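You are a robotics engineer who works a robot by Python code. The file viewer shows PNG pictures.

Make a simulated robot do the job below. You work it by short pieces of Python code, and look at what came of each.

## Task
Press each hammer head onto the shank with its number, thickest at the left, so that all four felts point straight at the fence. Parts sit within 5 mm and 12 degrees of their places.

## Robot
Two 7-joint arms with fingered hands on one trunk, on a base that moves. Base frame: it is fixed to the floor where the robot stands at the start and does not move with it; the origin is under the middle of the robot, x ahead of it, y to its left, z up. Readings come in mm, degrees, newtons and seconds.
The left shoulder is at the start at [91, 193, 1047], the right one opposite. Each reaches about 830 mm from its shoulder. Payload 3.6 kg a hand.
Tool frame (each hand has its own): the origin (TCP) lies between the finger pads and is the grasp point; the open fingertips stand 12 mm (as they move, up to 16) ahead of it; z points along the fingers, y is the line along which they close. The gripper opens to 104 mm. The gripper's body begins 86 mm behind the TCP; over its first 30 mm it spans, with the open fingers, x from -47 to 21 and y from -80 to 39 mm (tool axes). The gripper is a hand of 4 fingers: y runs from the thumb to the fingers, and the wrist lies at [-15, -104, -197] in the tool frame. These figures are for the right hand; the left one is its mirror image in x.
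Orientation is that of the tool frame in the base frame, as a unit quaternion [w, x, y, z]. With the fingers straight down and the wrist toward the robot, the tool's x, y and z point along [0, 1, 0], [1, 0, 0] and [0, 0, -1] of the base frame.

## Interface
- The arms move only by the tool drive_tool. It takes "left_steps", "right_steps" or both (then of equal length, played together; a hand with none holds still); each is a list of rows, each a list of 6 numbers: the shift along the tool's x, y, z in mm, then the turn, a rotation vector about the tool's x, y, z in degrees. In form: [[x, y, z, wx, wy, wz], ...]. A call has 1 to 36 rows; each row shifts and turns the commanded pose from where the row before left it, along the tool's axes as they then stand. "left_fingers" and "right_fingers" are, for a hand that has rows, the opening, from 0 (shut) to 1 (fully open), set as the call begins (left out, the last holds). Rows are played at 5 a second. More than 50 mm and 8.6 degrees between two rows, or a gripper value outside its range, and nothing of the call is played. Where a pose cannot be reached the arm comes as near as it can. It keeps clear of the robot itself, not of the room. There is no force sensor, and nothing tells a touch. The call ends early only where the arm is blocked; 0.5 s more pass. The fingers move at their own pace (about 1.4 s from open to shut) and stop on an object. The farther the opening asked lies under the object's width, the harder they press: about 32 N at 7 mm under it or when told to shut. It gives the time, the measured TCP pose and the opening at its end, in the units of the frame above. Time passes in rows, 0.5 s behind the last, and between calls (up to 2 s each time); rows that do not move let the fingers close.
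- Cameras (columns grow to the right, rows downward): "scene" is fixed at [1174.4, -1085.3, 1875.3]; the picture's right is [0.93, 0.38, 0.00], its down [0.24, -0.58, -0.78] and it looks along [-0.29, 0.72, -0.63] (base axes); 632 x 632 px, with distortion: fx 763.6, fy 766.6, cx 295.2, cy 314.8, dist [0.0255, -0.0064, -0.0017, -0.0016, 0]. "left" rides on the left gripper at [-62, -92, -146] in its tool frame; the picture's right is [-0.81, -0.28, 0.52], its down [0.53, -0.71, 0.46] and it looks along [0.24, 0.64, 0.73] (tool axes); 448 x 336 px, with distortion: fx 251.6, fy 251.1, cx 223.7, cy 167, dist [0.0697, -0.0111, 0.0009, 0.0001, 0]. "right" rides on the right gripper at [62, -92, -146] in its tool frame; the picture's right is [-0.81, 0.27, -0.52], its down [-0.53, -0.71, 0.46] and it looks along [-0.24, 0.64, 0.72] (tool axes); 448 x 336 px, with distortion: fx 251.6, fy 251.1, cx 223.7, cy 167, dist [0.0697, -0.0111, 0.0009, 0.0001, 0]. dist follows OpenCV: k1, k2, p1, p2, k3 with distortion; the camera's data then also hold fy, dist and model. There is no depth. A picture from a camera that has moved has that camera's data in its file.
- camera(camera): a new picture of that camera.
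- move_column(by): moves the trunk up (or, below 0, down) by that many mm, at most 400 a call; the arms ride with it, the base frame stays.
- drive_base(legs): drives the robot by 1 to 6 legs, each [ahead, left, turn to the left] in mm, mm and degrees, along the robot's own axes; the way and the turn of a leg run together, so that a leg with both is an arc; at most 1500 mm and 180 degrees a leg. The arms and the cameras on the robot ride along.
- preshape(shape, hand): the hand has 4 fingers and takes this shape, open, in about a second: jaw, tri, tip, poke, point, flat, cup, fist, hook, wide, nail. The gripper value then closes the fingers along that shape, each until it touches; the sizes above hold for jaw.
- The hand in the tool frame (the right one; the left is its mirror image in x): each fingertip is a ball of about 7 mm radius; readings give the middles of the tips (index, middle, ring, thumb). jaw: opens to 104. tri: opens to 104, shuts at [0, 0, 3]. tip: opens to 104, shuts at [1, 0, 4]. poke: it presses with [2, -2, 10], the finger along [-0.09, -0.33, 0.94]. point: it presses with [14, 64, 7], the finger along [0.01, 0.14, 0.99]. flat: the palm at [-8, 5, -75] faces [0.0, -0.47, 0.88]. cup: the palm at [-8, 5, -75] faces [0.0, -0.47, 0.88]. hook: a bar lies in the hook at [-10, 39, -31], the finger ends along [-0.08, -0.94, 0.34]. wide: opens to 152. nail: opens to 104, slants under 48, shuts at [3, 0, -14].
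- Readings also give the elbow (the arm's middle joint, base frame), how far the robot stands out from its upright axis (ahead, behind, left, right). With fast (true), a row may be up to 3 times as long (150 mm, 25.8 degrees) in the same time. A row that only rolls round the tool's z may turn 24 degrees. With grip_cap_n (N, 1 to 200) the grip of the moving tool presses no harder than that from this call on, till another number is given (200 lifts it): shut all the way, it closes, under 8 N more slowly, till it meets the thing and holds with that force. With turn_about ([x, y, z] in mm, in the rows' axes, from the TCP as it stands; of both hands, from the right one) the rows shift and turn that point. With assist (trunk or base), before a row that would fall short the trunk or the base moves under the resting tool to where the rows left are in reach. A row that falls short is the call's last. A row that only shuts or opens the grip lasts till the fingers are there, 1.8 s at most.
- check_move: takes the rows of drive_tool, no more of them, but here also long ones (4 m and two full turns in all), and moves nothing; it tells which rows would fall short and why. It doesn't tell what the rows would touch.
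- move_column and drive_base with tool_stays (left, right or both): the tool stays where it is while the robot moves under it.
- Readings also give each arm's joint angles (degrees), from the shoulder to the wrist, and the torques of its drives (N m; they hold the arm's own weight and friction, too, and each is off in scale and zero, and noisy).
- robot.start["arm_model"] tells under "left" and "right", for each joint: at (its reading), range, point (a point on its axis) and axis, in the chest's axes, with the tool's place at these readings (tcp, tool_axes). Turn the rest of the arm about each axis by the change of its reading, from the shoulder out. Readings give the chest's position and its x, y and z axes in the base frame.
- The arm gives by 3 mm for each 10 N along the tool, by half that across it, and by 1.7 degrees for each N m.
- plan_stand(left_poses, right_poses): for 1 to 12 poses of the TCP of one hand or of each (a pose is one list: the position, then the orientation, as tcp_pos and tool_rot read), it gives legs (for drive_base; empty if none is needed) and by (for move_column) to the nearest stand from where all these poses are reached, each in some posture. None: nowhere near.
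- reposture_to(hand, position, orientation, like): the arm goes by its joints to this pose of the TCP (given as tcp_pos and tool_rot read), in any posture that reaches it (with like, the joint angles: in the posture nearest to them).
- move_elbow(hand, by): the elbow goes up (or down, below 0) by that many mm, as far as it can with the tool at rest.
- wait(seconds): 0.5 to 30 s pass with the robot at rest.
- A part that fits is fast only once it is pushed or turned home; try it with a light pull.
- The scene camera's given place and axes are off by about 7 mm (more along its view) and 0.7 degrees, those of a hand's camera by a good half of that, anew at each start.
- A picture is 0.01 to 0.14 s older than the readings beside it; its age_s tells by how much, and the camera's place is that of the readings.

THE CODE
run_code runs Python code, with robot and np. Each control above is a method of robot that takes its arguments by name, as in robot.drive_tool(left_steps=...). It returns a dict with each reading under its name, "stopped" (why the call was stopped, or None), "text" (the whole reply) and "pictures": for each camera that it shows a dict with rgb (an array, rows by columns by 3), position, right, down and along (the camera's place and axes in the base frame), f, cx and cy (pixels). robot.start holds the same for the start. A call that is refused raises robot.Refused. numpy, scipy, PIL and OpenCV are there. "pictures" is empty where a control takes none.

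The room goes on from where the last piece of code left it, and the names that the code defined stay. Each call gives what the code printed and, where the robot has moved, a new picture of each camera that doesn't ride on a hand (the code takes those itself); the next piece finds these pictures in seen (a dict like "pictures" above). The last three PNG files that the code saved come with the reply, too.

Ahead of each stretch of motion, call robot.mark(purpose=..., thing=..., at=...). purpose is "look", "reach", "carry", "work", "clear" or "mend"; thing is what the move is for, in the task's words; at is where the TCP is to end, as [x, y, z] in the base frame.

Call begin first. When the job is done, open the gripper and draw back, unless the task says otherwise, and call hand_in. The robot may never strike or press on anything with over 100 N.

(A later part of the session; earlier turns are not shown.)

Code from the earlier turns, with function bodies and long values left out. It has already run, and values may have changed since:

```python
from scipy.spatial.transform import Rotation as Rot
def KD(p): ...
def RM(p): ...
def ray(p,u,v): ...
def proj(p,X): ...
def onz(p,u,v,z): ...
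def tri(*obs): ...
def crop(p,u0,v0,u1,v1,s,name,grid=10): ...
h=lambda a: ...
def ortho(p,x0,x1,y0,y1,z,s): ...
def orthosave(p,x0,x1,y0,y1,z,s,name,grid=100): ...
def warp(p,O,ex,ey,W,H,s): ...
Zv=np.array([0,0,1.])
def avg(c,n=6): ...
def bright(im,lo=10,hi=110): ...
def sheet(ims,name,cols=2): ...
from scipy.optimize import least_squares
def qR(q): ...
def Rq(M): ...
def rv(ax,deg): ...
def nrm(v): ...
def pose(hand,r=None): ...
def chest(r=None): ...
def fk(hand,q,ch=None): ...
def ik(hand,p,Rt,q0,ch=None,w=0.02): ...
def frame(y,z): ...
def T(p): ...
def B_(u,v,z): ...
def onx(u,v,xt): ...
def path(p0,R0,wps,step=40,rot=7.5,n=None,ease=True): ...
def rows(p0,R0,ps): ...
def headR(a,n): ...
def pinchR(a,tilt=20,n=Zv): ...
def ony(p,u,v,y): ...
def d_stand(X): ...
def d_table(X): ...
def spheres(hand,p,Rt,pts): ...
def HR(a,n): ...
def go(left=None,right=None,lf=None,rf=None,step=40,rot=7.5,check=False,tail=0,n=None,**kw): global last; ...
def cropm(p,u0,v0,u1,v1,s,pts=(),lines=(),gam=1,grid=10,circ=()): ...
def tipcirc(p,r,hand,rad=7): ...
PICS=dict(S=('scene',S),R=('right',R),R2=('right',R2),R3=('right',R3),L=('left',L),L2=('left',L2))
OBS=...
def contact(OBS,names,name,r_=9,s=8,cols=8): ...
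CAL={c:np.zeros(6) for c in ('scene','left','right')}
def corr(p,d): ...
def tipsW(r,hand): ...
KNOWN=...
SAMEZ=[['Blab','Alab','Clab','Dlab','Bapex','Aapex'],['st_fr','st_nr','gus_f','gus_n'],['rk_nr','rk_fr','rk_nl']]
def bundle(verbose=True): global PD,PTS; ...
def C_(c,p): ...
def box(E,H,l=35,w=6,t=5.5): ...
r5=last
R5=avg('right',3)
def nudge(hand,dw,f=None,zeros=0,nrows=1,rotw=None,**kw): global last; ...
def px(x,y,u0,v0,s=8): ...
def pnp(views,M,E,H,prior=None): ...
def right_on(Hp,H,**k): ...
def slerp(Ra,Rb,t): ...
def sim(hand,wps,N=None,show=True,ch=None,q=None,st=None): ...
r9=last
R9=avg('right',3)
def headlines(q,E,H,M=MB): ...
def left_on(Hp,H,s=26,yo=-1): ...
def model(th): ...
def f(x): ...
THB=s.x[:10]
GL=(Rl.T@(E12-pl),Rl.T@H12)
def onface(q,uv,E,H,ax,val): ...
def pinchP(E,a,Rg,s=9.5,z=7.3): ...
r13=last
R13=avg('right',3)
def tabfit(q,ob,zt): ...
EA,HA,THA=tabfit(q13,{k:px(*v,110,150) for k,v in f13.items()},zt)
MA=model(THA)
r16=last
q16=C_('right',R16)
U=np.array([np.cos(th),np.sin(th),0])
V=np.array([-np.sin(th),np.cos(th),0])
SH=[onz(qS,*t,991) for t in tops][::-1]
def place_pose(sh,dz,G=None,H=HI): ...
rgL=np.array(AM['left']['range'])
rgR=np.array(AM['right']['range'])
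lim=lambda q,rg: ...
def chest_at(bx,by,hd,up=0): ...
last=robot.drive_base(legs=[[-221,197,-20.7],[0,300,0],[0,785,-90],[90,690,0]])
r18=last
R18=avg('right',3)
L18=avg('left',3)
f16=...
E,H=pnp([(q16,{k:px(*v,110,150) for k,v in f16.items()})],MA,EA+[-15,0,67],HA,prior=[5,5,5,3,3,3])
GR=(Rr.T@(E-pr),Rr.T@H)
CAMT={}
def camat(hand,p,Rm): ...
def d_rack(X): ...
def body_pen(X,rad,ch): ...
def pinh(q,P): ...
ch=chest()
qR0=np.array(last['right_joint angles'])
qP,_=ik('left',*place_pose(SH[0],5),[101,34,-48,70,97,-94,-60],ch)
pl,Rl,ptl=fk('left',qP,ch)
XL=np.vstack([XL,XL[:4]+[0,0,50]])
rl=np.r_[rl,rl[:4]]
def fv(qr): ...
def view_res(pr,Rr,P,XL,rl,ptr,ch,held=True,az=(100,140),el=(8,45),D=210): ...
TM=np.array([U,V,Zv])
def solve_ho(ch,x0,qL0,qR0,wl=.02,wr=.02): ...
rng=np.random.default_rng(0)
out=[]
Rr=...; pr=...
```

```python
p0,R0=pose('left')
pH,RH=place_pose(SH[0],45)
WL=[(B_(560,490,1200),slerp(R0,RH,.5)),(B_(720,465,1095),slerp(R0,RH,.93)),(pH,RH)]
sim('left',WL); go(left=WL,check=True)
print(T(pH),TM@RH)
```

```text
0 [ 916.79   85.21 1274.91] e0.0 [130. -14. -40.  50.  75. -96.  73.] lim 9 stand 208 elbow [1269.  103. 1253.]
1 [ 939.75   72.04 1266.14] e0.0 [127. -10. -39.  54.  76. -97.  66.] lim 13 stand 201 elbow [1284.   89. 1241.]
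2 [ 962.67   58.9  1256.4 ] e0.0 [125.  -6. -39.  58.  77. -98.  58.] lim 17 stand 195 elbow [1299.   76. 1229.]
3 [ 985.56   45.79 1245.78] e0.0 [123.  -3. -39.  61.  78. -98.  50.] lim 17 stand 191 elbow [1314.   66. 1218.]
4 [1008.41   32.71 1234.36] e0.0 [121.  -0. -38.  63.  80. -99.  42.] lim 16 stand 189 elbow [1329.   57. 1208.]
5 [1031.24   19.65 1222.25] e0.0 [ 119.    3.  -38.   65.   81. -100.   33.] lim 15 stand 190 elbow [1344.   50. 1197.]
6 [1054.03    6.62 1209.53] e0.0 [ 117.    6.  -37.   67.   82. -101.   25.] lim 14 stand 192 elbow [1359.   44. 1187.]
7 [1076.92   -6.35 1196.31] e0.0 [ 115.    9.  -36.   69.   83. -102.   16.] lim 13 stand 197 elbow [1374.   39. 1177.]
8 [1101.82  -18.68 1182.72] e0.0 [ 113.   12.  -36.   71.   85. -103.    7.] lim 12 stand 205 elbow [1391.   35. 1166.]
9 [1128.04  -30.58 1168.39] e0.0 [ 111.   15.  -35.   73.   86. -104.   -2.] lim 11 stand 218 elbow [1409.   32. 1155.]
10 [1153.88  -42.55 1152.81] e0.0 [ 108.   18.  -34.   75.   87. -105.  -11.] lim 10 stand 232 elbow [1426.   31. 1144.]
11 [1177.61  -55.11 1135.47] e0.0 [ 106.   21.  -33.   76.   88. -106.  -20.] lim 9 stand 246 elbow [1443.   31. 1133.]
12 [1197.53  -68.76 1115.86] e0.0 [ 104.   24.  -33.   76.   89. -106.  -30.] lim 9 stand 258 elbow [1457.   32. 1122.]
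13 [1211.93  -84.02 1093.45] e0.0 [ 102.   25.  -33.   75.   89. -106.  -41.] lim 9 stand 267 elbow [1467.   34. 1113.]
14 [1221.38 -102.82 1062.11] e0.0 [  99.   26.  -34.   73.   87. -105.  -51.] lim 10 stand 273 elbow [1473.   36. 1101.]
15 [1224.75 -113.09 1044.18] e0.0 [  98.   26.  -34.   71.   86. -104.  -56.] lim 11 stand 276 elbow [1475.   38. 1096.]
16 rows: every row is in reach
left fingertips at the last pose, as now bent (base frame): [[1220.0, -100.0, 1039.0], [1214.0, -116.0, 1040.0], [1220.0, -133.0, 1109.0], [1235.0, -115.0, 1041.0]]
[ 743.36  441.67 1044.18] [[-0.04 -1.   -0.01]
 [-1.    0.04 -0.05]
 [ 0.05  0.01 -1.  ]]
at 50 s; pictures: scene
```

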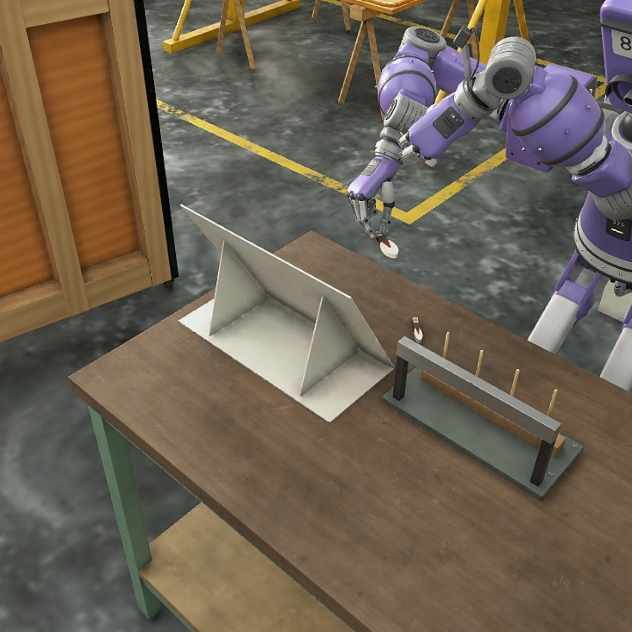

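```python
def solve_ho(ch,x0,qL0,qR0,wl=.02,wr=.02,upref=520,wu=.015):
    def f(x):
        qL,qr=x[:7],x[7:]
        pl,Rl,ptl=fk('left',qL,ch); pr,Rr,ptr=fk('right',qr,ch)
        H=Rr@GR[1]; Hp=pr+Rr@GR[0]
        p1,R1_=left_on(Hp,H)
        res=[(pl-p1),np.degrees(Rot.from_matrix(Rl@R1_.T).as_rotvec())*3,wl*(qL-qL0),wr*(qr-qR0)]
        for q,rg in((qL,rgL),(qr,rgR)): res.append(.5*np.maximum(0,15-np.minimum(q-rg[:,0],rg[:,1]-q)))
        for hand,p,Rt,pts in(('left',pl,Rl,ptl),('right',pr,Rr,ptr)):
            X,rad=spheres(hand,p,Rt,pts); X=np.vstack([X,Hp+60*H[:,0]]); rad=np.r_[rad,25]
            res+=[.3*np.maximum(0,rad+40-d_stand(X)),.3*np.maximum(0,rad+45-d_table(X)),.3*np.maximum(0,rad+40-d_rack(X)),.3*body_pen(X,rad,ch)]
        t=T(pl); res.append([.05*max(0,t[1]-600),.01*(t[2]-950),wu*(t[0]-upref)])
        return np.concatenate(res)
    s=least_squares(f,x0,max_nfev=80); x=s.x
    pr,Rr,_=fk('right',x[7:],ch)
    return s.cost,x,pr+Rr@GR[0],Rr@GR[1]
qP2,_=ik('left',*place_pose(SH[1],40),[98,26,-34,71,86,-104,-56],ch)
sols=[]
for a_,n_ in [([1,0,0],[0,1,0]),([1,0,-.3],[0,.8,.6]),([.7,.7,0],[-.7,.7,0]),([.7,-.7,0],[.7,.7,0]),([.5,0,-.8],[0,1,0])]:
    H=HR(TM.T@a_,TM.T@nrm(n_)); Hp=B_(480,530,1060)
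    ql,_=ik('left',*left_on(Hp,H),[110,10,-45,70,90,-90,30],ch); qr,_=ik('right',*right_on(Hp,H),[30,60,10,120,70,-30,0],ch)
    so=solve_ho(ch,np.r_[ql,qr],qP2,qR0); sols.append(so); pr,Rr=right_on(so[2],so[3]); print('%.2f'%so[0],so[1].round(),T(so[2]),(TM@so[3]).T.ravel(),[pinh(camat('right',pr,Rr),s_).round() for s_ in SH[:2]])
```

```text
6.35 [ 120.   -7.  -72.   54.   87. -100.   79.   37.   75.  -14.  130.   50.  -11.   31.] [ 427.08  507.72 1051.32] [ 0.94  0.32 -0.11 -0.29  0.6  -0.75 -0.17  0.74  0.65] [array([ 43., 147.]), array([ 71., 168.])]
5.87 [ 120.   -8.  -55.   38.   74. -100.   51.   60.   50.  -24.  129.   28.  -43.   31.] [ 469.13  446.74 1091.36] [ 0.95  0.12 -0.27 -0.29  0.57 -0.77  0.07  0.81  0.58] [array([-71., 126.]), array([-27., 170.])]
6.35 [ 122.   -8.  -75.   52.   89. -100.   78.   37.   75.  -16.  130.   43.   -9.   39.] [ 428.64  507.84 1050.01] [ 0.95  0.31 -0.08 -0.27  0.6  -0.75 -0.19  0.73  0.65] [array([ 41., 152.]), array([ 70., 172.])]
7.94 [ 105.   -0.  -48.   80.   43. -100.   53.   34.   16.   -8.  124.   29.   -9.  -19.] [ 479.52  447.05 1086.18] [ 0.97 -0.13 -0.19 -0.17  0.11 -0.98  0.15  0.99  0.08] [array([-236.,   90.]), array([-148.,  159.])]
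7.96 [  79.   -8.  -37.  103.   28. -100.   81.   22.   80.   -5.  129.   24.    6.   19.] [ 411.43  514.62 1063.43] [ 0.73  0.22 -0.64 -0.68  0.14 -0.72 -0.07  0.97  0.25] [array([91., 95.]), array([100., 120.])]
at 50 s; pictures: none, as the robot has not moved
```

```python
_,xs,HpO,HO=sols[0]; pR,RRo=right_on(HpO,HO)
p0,R0=pose('left')
WL=[(B_(560,490,1200),slerp(R0,RH,.55)),(B_(700,470,1100),RH)]
WR=[(pR,RRo)]
c=go(left=WL,right=WR,check=True)
if 'every row' in c['text']:
    robot.mark(purpose="carry",thing="hammer head 1",at=pH.tolist())
    go(left=WL,right=WR)
    r19=last; R19=avg('right',3); L19=avg('left',4)
    crop(R19,0,0,448,336,3,'a.png',50); crop(L19,0,0,448,336,3,'b.png',50)
```

```text
15 rows: every row is in reach
left fingertips at the last pose, as now bent (base frame): [[1189.0, -59.0, 1095.0], [1184.0, -75.0, 1095.0], [1190.0, -92.0, 1165.0], [1205.0, -74.0, 1097.0]]
right fingertips at the last pose, as now bent (base frame): [[962.0, 54.0, 1060.0], [935.0, 102.0, 1091.0], [916.0, 104.0, 1093.0], [960.0, 69.0, 1044.0]]
t 54.1 rows 15 stopped None
left [1194.7  -71.7 1101. ] err [ 0.42 -0.49  1.  ] [-0.2  -0.09  0.35] gap 4.8 q [107.5, 28.8, -44.8, 77.9, 96.9, -98.7, -43.9] tips [[-9.2, 8.8, 4.3], [8.4, 8.7, 3.9], [24.5, -3.3, -65.3], [-1.1, -11.1, 2.4]]
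right [ 958.5   61.1 1055.3] err [-1.96 -0.42 -0.3 ] [-0.1  -0.17 -0.05] gap 7.8 q [-38.4, 95.9, 51.7, 129.2, -56.9, -11.9, 146.9] tips [[0.6, 8.3, 4.1], [-7.8, -3.0, -57.8], [-25.0, -5.1, -66.2], [0.7, -14.1, 3.1]]
at 54 s; pictures: scene, a.png, b.png
```

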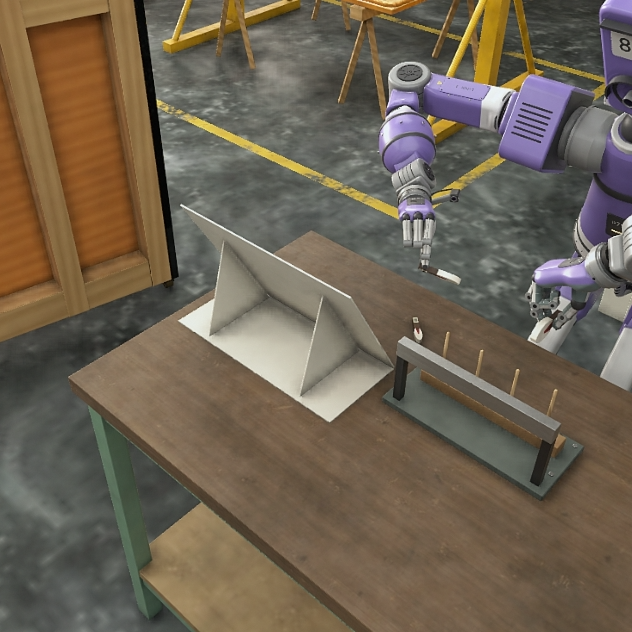

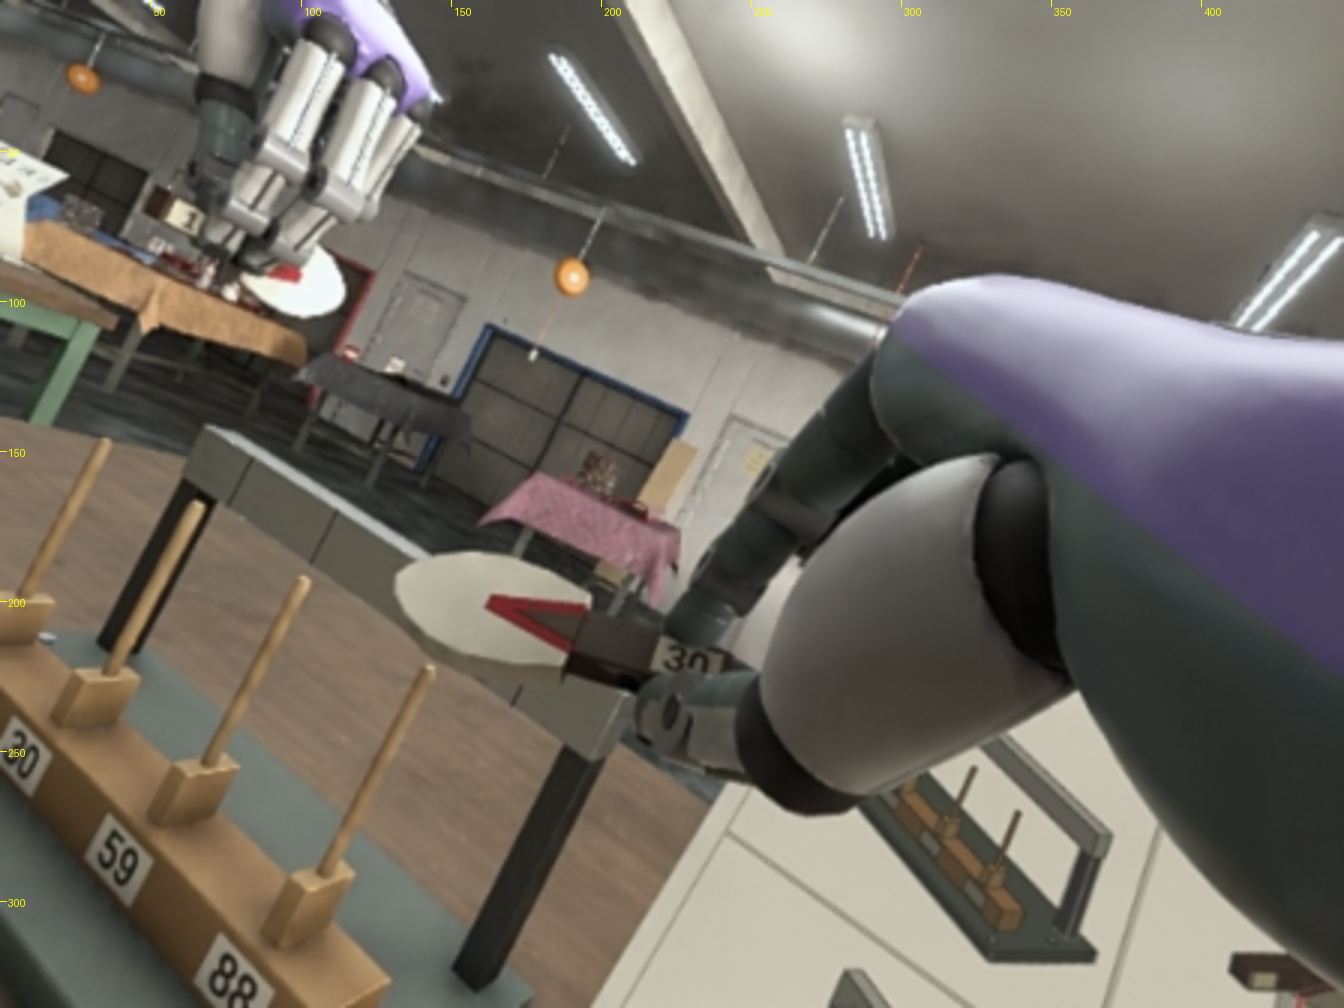

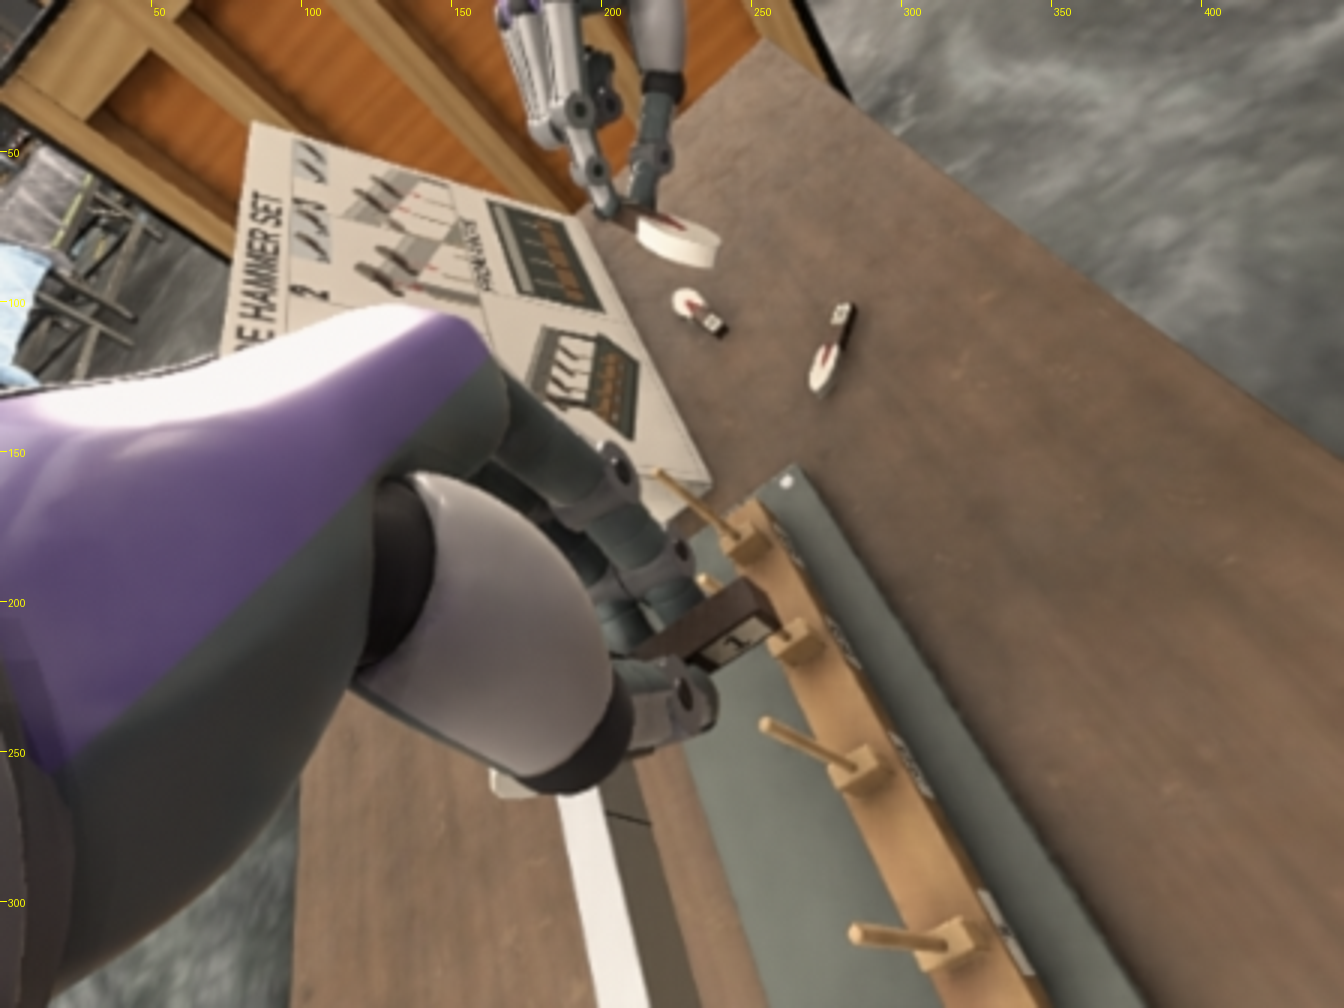

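```python
PICS.update(R19=('right',R19),L19=('left',L19),R18=('right',R18),L18=('left',L18))
p3=lambda x,y:px(x,y,0,0,3)
OBS.update(
 t1=dict(S=(555.1,389.9),R19=p3(103,445),L19=p3(858,933)),
 t2=dict(S=(517.3,369.8),R19=p3(198,509),L19=p3(766,723)),
 t3=dict(S=(481.5,350.6),R19=p3(302,583),L19=p3(703,579)),
 t4=dict(S=(447.7,332.6),R19=p3(428,672),L19=p3(660,472)),
 b1=dict(R19=p3(25,595),L19=p3(946,939)),b2=dict(R19=p3(110,672),L19=p3(853,763)),b3=dict(R19=p3(208,762),L19=p3(786,635)),b4=dict(R19=p3(323,871),L19=p3(736,534)),
 sc_f=dict(R18=p3(131,761),L19=p3(786,481),L2=(249.9,74.5),R3=(66,14.5)),
 sc_b=dict(R18=p3(203,582),R3=(101.5,43)))
OBS['rk_nl'].update(R18=p3(160,793),L19=p3(795,464)); OBS['rk_nr'].update(R18=p3(263,507))
OBS['Dlab'].update(R18=p3(588,797),L19=p3(714,323)); OBS['Clab'].update(L18=p3(489,802),L19=p3(843,314))
new=['t1','t2','t3','t4','b1','b2','b3','b4','sc_f','sc_b','rk_nl','rk_nr','Dlab','Clab']
O2={n:{k:v for k,v in OBS[n].items() if n[0] in 'tbs' or k in('R18','R19','L18','L19')} for n in new}
contact(O2,new,'a.png',r_=8,s=12,cols=7)
```

```text
at 54 s; pictures: a.png
```

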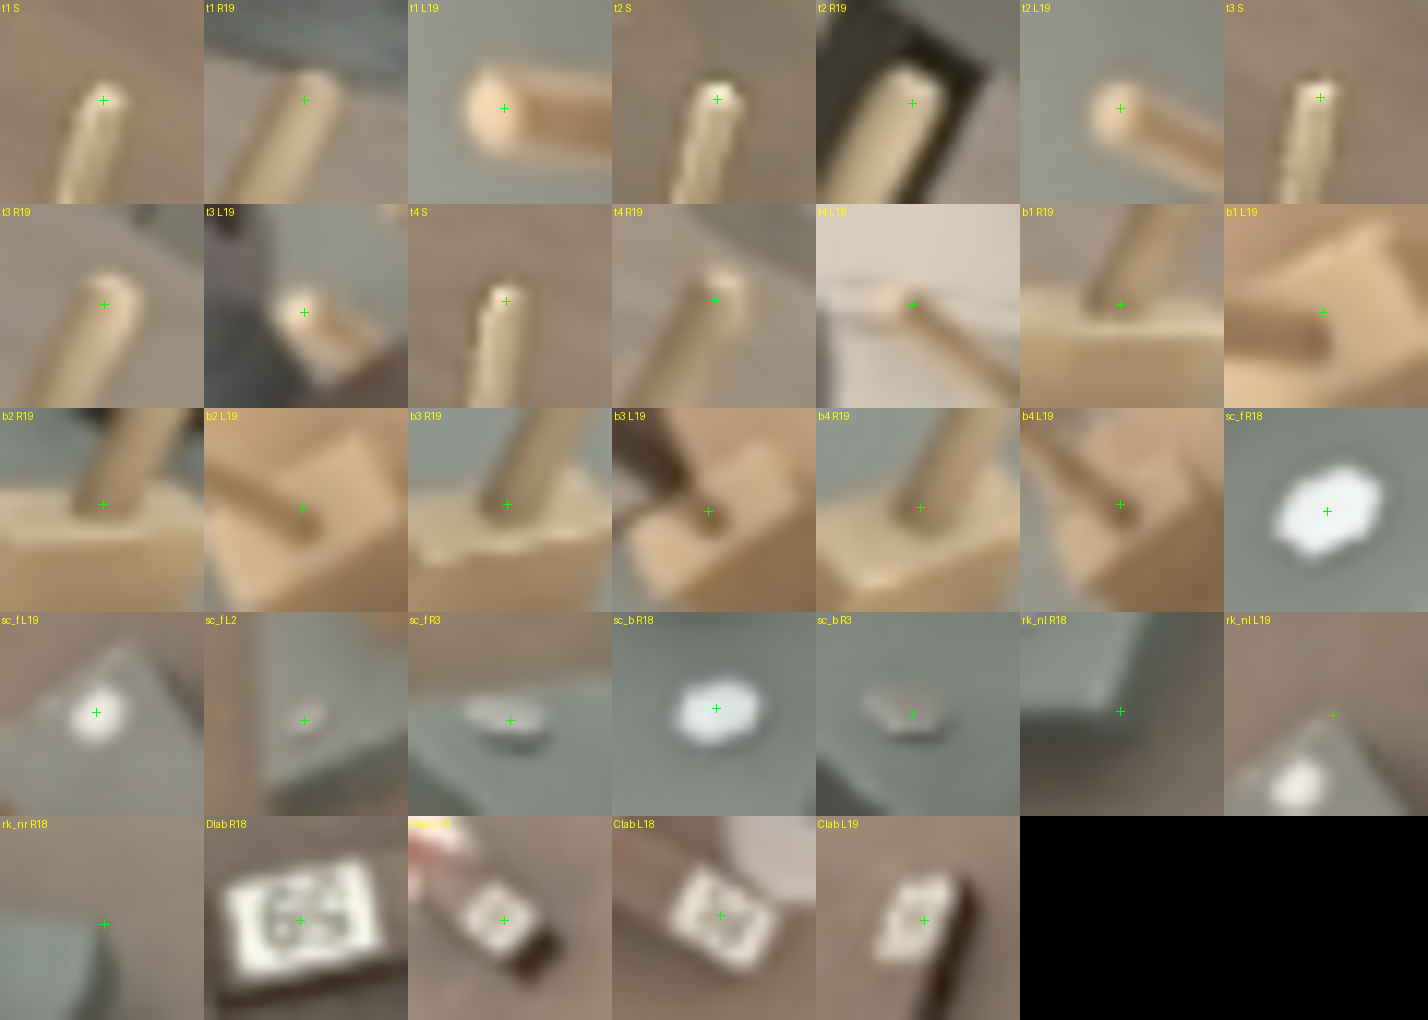

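```python
adj={('t1','S'):(.3,-.2),('t1','R19'):(1.4,-1.5),('t1','L19'):(-1,.2),('t2','S'):(.1,-.4),('t2','R19'):(.4,-1.7),('t2','L19'):(-.6,.3),('t3','S'):(0,-.4),('t3','R19'):(1,-1.5),('t3','L19'):(-.4,-.1),
('t4','S'):(.1,-.3),('t4','R19'):(1,-1.6),('t4','L19'):(-1.5,-.1),('b1','R19'):(-.75,.25),('b1','L19'):(-.4,2.3),('b2','R19'):(.25,.25),('b2','L19'):(.1,1.3),('b3','R19'):(.3,.3),('b3','L19'):(.2,.5),('b4','R19'):(.1,.4),('b4','L19'):(.25,.75),
('sc_f','L2'):(.2,-.1),('sc_f','R3'):(-.1,-.3),('sc_b','R18'):(.2,.2),('sc_b','R3'):(-.6,-.1),('rk_nl','R18'):(-1,0),('rk_nl','L19'):(.1,-.3),('Dlab','R18'):(.2,-.3),('Dlab','L19'):(-.4,-.2),('Clab','L18'):(.3,.1),('Clab','L19'):(-.8,-.1)}
for (n,k),d in adj.items(): OBS[n][k]=tuple(np.array(OBS[n][k])+d)
SAMEZ+=[['t1','t2','t3','t4'],['b1','b2','b3','b4'],['sc_f','sc_b']]
PICS.update(R9=('right',R9),R5=('right',R5),R13=('right',R13))
OBS['Alab']['R13']=px(771.75,637,110,150); OBS['Aapex']['R13']=px(305,468,110,150)
KNOWN+=[('R9',tipsW(r9,'left')[3],(229.7,150.5),1.8),('R9',tipsW(r9,'left')[1],(210.8,187),1.8),('R5',tipsW(r5,'right')[0],(238.3,188.3),1.2),('R13',tipsW(r13,'right')[0],(238.8,187),1.2)]
def bundle(verbose=True):
    global PTS,PD
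    cams=list(CAL); names=list(OBS); pk=[k for k in PICS if PICS[k][0]!='scene']
    X0=[tri(*[(corr(PICS[k][1],CAL[PICS[k][0]]),*uv) for k,uv in OBS[n].items()])[0] for n in names]
    x0=np.r_[np.concatenate([CAL[c] for c in cams]),np.zeros(6*len(pk)),np.ravel(X0)]
    def un(x):
        C={c:x[6*i:6*i+6] for i,c in enumerate(cams)}; D={k:x[18+6*i:24+6*i] for i,k in enumerate(pk)}
        return C,D,dict(zip(names,x[18+6*len(pk):].reshape(-1,3)))
    def f(x,show=False):
        C,D,X=un(x); res=[]
        for c in cams: res.append(C[c]/(np.array([5,5,7,.5,.5,.5]) if c=='scene' else np.array([3.5,3.5,4.5,.3,.3,.3])))
        for k in pk: res.append(D[k]/np.array([1,1,1,.1,.1,.1]))
        Q={k:corr(p,C[c]+D.get(k,0)) for k,(c,p) in PICS.items()}
        for k in PICS:
            ns=[n for n in names if k in OBS[n]]
            if not ns: continue
            e=proj(Q[k],[X[n] for n in ns])-np.array([OBS[n][k] for n in ns]); res.append(e.ravel()/.35)
            if show: print(k,'rms %.2f'%np.sqrt((e**2).mean()),D.get(k),[(n,np.round(v,1).tolist()) for n,v in zip(ns,e) if np.abs(v).max()>.8])
        for k,Xk,uv,sg in KNOWN:
            c,p=PICS[k]; e=proj(corr(p,C[c]),Xk)[0]-uv; res.append(e/sg)
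            if show: print('known',k,e,end=';')
        for g in SAMEZ:
            z=np.array([X[n][2] for n in g if n in X]); res.append((z-z.mean())/.3)
        for i in '1234': res.append((X['t'+i]-X['b'+i])[:2]/.3)
        return np.concatenate(res)
    s=least_squares(f,x0,loss='soft_l1',f_scale=2,max_nfev=30); C,D,X=un(s.x); CAL.update(C); PTS=X; PD=D
    if verbose:
        f(s.x,True); cov=np.linalg.inv(s.jac.T@s.jac); sd=np.sqrt(np.diag(cov)); Cs,_,Xs=un(sd); print()
        for c in cams: print(c,CAL[c],'+-',Cs[c])
        for n in names: print(n,T(X[n]),'+-',Xs[n])
bundle()
```

```text
S rms 0.25 None [('gus_f', [-0.8, -0.4])]
R rms 0.18 [ 0.24 -0.42 -0.2   0.11  0.05  0.03] []
R2 rms 0.34 [-0.39  0.25  0.38 -0.08  0.02  0.04] [('rk_nr', [0.8, 0.8])]
R3 rms 0.26 [-0.58  0.14  0.35 -0.   -0.04 -0.05] []
L rms 0.18 [-0.25 -0.28 -0.16 -0.01 -0.    0.05] []
L2 rms 0.14 [ 0.28 -0.29  0.08  0.06  0.01 -0.08] []
R19 rms 0.16 [ 0.2   0.14  0.   -0.01 -0.02 -0.06] []
L19 rms 0.24 [ 0.46 -0.25  0.25  0.04 -0.    0.03] []
R18 rms 0.19 [-0.45 -0.53  0.01  0.02 -0.01  0.06] []
L18 rms 0.08 [ 0.32  0.3  -0.04 -0.03  0.03 -0.02] []
R13 rms 0.08 [ 0.61  0.28 -0.09 -0.01  0.02  0.  ] []
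known R3 [-0.74 -0.28];known R3 [1.69 2.15];known L2 [-1.18  0.46];known L2 [-0.17  0.45];known S [-0.46  2.23];known S [ 1.41 -0.49];known R9 [-0.19  0.01];known R9 [ 0.22 -0.04];known R5 [ 1.55 -0.04];known R13 [-1.19 -0.18];
scene [ 3.24 -0.63 -2.82 -0.35 -0.39 -0.04] +- [3.61 3.14 2.53 0.12 0.14 0.08]
left [ 1.75 -0.74  2.09  0.41  0.1  -0.13] +- [0.91 0.93 1.23 0.11 0.11 0.12]
right [-5.33 -0.43  8.44  0.22  0.07  0.12] +- [0.64 0.62 1.1  0.11 0.11 0.11]
Blab [381.88 112.25 860.77] +- [0.67 0.65 0.89]
Bapex [359.19 156.72 860.68] +- [0.63 0.61 0.89]
Alab [230.07  48.76 860.62] +- [0.7  0.68 0.89]
Aapex [229.52  96.61 860.61] +- [0.68 0.63 0.89]
st_fr [443.02 240.87 853.16] +- [0.69 0.63 0.95]
gus_f [358.14 251.7  853.06] +- [0.65 0.63 0.95]
gus_n [106.31 250.39 853.05] +- [0.69 0.68 0.98]
st_nr [ 22.64 239.63 853.07] +- [0.86 0.84 0.99]
rk_nr [478.74 347.33 862.37] +- [0.68 0.74 0.98]
rk_fr [805.17 348.25 862.24] +- [1.1  1.07 1.03]
rk_nl [478.28 491.16 862.64] +- [0.75 0.72 0.99]
Clab [390.19 571.24 860.6 ] +- [0.81 0.81 0.89]
Dlab [307.35 493.26 860.6 ] +- [0.79 0.71 0.88]
st_top [  23.44  279.24 1113.38] +- [0.86 0.83 1.06]
t1 [746.92 447.07 991.3 ] +- [0.9  0.92 0.91]
t2 [677.03 446.95 991.3 ] +- [0.81 0.84 0.89]
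t3 [607.03 447.09 991.24] +- [0.75 0.79 0.88]
t4 [537.11 447.06 991.23] +- [0.72 0.76 0.86]
b1 [747.31 447.36 911.23] +- [0.93 0.94 1.03]
b2 [677.05 446.98 911.28] +- [0.83 0.85 1.02]
b3 [606.99 447.06 911.29] +- [0.76 0.79 1.  ]
b4 [537.12 447.22 911.12] +- [0.74 0.76 1.  ]
sc_f [489.65 480.04 866.1 ] +- [0.75 0.72 1.01]
sc_b [489.6  396.82 866.  ] +- [0.76 0.78 1.01]
at 54 s; pictures: none, as the robot has not moved
```

```python
from scipy.ndimage import map_coordinates
SH=[B_(747-70*i,447.05,991.3) for i in range(4)]
for hand,p,r in(('right',R18,r18),('left',L18,r18)):
    q=C_(hand,p); pp,Rm=pose(hand,r); CAMT[hand]=(Rm.T@(q['position']-pp),Rm.T@RM(q).T,p)
def img(p): return (p.get('f32',p['rgb']).astype(float)/255)**.8
def edge_search(I,uv,nv,rng_=2.0):
    t=np.arange(-rng_-.75,rng_+.76,.25); tv=np.c_[-nv[:,1],nv[:,0]]
    prof=0
    for k in(-.7,0,.7):
        P=uv[:,None]+t[None,:,None]*nv[:,None]+k*tv[:,None]
        prof=prof+np.stack([map_coordinates(I[...,c],[P[...,1],P[...,0]],order=3,mode='nearest',prefilter=False) for c in range(3)],-1)/3
    g=np.linalg.norm(prof[:,4:]-prof[:,:-4],axis=2); tt=t[2:-2]
    i=np.argmax(g[:,1:-1]*np.exp(-.5*(tt[1:-1]/(1.3*rng_))**2),1)+1; k=np.arange(len(uv))
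    a,b,c=g[k,i-1],g[k,i],g[k,i+1]; den=a-2*b+c
    off=tt[i]+.25*np.clip(np.where(den<-1e-9,.5*(a-c)/np.minimum(den,-1e-9),0),-1,1)
    return off,b,(b>=a)&(b>=c)
def samples(edges,step=1.5):
    X=[];D=[]
    for A,Bq in edges:
        A=np.array(A,float);Bq=np.array(Bq,float);Ln=np.linalg.norm(Bq-A);n=max(1,int((Ln-1.6)/step))
        for t in np.linspace(.8+step/2,Ln-.8-step/2,n): X.append(A+(Bq-A)*t/Ln);D.append((Bq-A)/Ln)
    return np.array(X),np.array(D)
def efit(views,E,H,prior=(3,3,3,4,4,4),offs=None,rngs=(3,2,1.5,1.2),verbose=True):
    """views: [(cam,edges)]; offs: sd of a free shift for each view"""
    offs=offs or [0]*len(views); nv=len(views); x=np.zeros(6+3*nv); SM=[samples(e) for _,e in views]; IM=[img(q) for q,_ in views]
    pr=np.r_[prior[:3],np.radians(prior[3:])*50,np.repeat(np.maximum(offs,1e-3),3)]
    def W(x,j,X): return E+x[:3]+x[6+3*j:9+3*j]+(X-[22,0,0])@(Rot.from_rotvec(x[3:6]/50).as_matrix()@H).T+22*H[:,0]
    for rg in rngs:
        ms=[]
        for j,(q,_) in enumerate(views):
            X,D=SM[j]; uv=proj(q,W(x,j,X)); d=proj(q,W(x,j,X+.2*D))-uv; d/=np.linalg.norm(d,axis=1)[:,None]; n=np.c_[-d[:,1],d[:,0]]
            off,g,ok=edge_search(IM[j],uv,n,rg); ms.append((uv+off[:,None]*n,n,np.clip(g/.06,0,1)*ok))
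        def f(x): return np.concatenate([((proj(views[j][0],W(x,j,SM[j][0]))-m[0])*m[1]).sum(1)*m[2]/.5 for j,m in enumerate(ms)]+[x/pr])
        s=least_squares(f,x,loss='soft_l1',f_scale=.8); x=s.x
    H2=Rot.from_rotvec(x[3:6]/50).as_matrix()@H; E2=E+x[:3]+22*(H[:,0]-H2[:,0])
    if verbose:
        sd=np.sqrt(np.diag(np.linalg.inv(s.jac.T@s.jac))); print('rms %.2f'%(np.sqrt((s.fun**2).mean())*.5),'shift',x[:3]@H,'rot',np.degrees(x[3:6]/50)@H,'sd',sd[:3],np.degrees(sd[3:6]/50),'offs',x[6:])
    return E2,H2,x[6:].reshape(-1,3)
def elines(q,edges,E,H): return [proj(q,[E+H@np.array(a,float),E+H@np.array(b,float)]) for a,b in edges]
def ring(ps): return [(ps[i],ps[(i+1)%len(ps)]) for i in range(len(ps))]
TT,WB=5.1,6.5
def lab(sg,s2=18): 
    t=sg*(TT+.1); return [([2,-4.9,t],[2,4.9,t]),([2,-4.9,t],[s2,-4.9,t]),([2,4.9,t],[s2,4.9,t])]+([([18,-4.9,t],[18,4.9,t])] if s2==18 else [])
def red(th,sg,s2=36):
    t=sg*TT; sa,wa,sf,wf,wr=th[5:]; w2=wr+(wa-wr)*(s2-36)/(sa-36)
    return [([sa,-wa,t],[sa,wa,t]),([sa,-wa,t],[s2,-w2,t]),([sa,wa,t],[s2,w2,t])]
ED_OWN=lab(1)+[([0,-WB,-TT],[30,-WB,-TT]),([0,-WB,-TT],[0,WB,-TT]),([0,WB,-TT],[0,WB,TT]),([0,WB,TT],[19,WB,TT])]
ql19=C_('left',L19); qr19=C_('right',R19); pl,Rl=pose('left',r19); E=pl+Rl@GL[0]; H=Rl@GL[1]
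ED_SIDE=lab(-1,12)+red(THB,-1,50)+[([0,-WB,TT],[0,WB,TT]),([0,WB,TT],[0,WB,-TT])]
E2,H2,of=efit([(ql19,ED_OWN)],E,H)
E3,H3,of=efit([(ql19,ED_OWN),(qr19,ED_SIDE)],E,H,offs=[0,1.2])
sheet([cropm(L19,200,180,270,240,12,lines=elines(ql19,ED_OWN,E3,H3),gam=.6),cropm(R19,45,52,120,112,12,lines=elines(qr19,ED_SIDE,E3+of[1],H3),gam=.7)],'a.png')
print(Rl.T@(E3-pl),Rl.T@H3)
```

```text
rms 0.28 shift [ 1.72  5.41 -2.84] rot [ 1.11  0.61 -0.86] sd [1.   0.14 1.42] [1.29 1.11 0.97] offs [-0. -0. -0.]
rms 0.29 shift [ 1.3   4.31 -2.01] rot [ 1.44  0.69 -0.16] sd [0.9  0.14 1.27] [0.51 1.   0.58] offs [-0.   -0.   -0.    1.13  0.87  2.23]
[-26.67   0.54   4.83] [[ 1.   -0.05 -0.03]
 [-0.03 -0.03 -1.  ]
 [ 0.05  1.   -0.03]]
at 54 s; pictures: a.png
```

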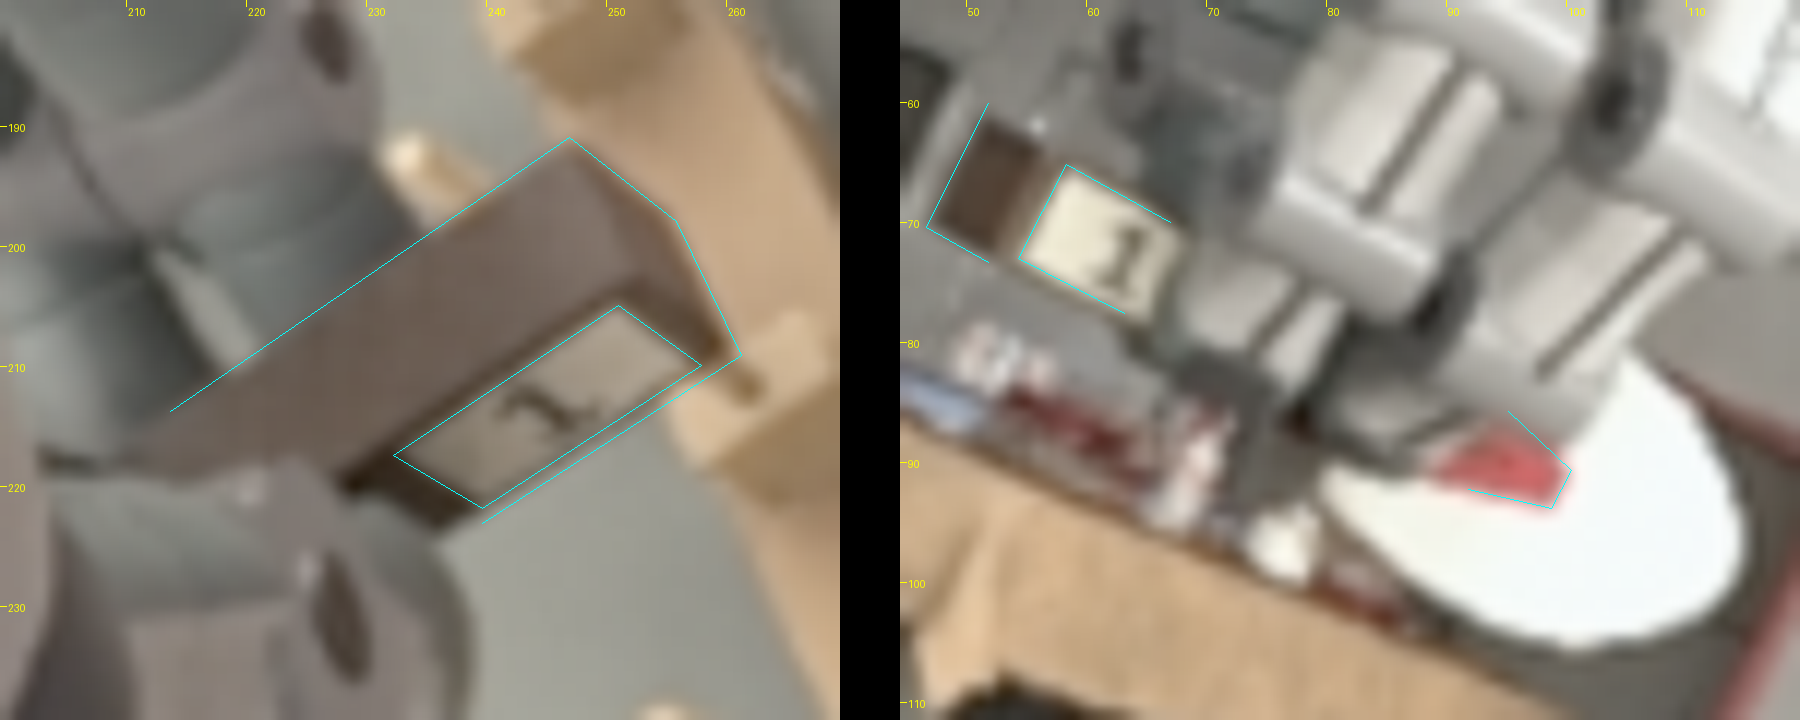

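```python
GL=(np.array([-27.2,-0.3,3.3]),Rl.T@H3)
HI=np.array([-V,-Zv,U]).T
pH,RH=place_pose(SH[0],10)
robot.mark(purpose="carry",thing="hammer head 1",at=pH.tolist())
go(left=[(pH+[0,0,35]+6*V-8*U,RH),(pH,RH)],step=25)
r20=last; R20=avg('right',4); L20=avg('left',4); S20=avg('scene',4)
ql=C_('left',L20); qr=C_('right',R20); qs=C_('scene',S20); pl,Rl=pose('left'); E=pl+Rl@GL[0]; H=Rl@GL[1]
def shl(q,k,r_=2.75,d0=2,d1=75):
    d=SH[k]-q['position']; w=nrm(np.cross(d,Zv)); return [(SH[k]+sg*r_*w-d0*Zv,SH[k]+sg*r_*w-d1*Zv) for sg in(-1,1)]
def shlines(q,ks=(0,1,2,3)): return [proj(q,l) for k in ks for l in shl(q,k)]
cropm(L20,190,100,330,290,7,lines=elines(ql,ED_OWN,E,H)+shlines(ql),gam=.6).save('a.png')
cropm(R20,0,110,150,260,8,lines=elines(qr,ED_SIDE,E,H)+shlines(qr),gam=.7).save('b.png')
cropm(S20,515,350,595,430,12,lines=shlines(qs),gam=.8).save('c.png')
```

```text
t 55.7 rows 6 stopped None
left [1227.7 -112.1 1010.2] err [ 0.23  1.61 -2.11] [-0.23 -0.27 -0.28] gap 4.6 q [98.0, 32.7, -45.1, 72.4, 95.0, -93.6, -58.1] tips [[-7.6, 9.1, 3.3], [8.1, 8.1, 3.2], [24.5, -3.3, -65.3], [-2.3, -11.0, 3.3]]
at 56 s; pictures: scene, a.png, b.png, c.png
```

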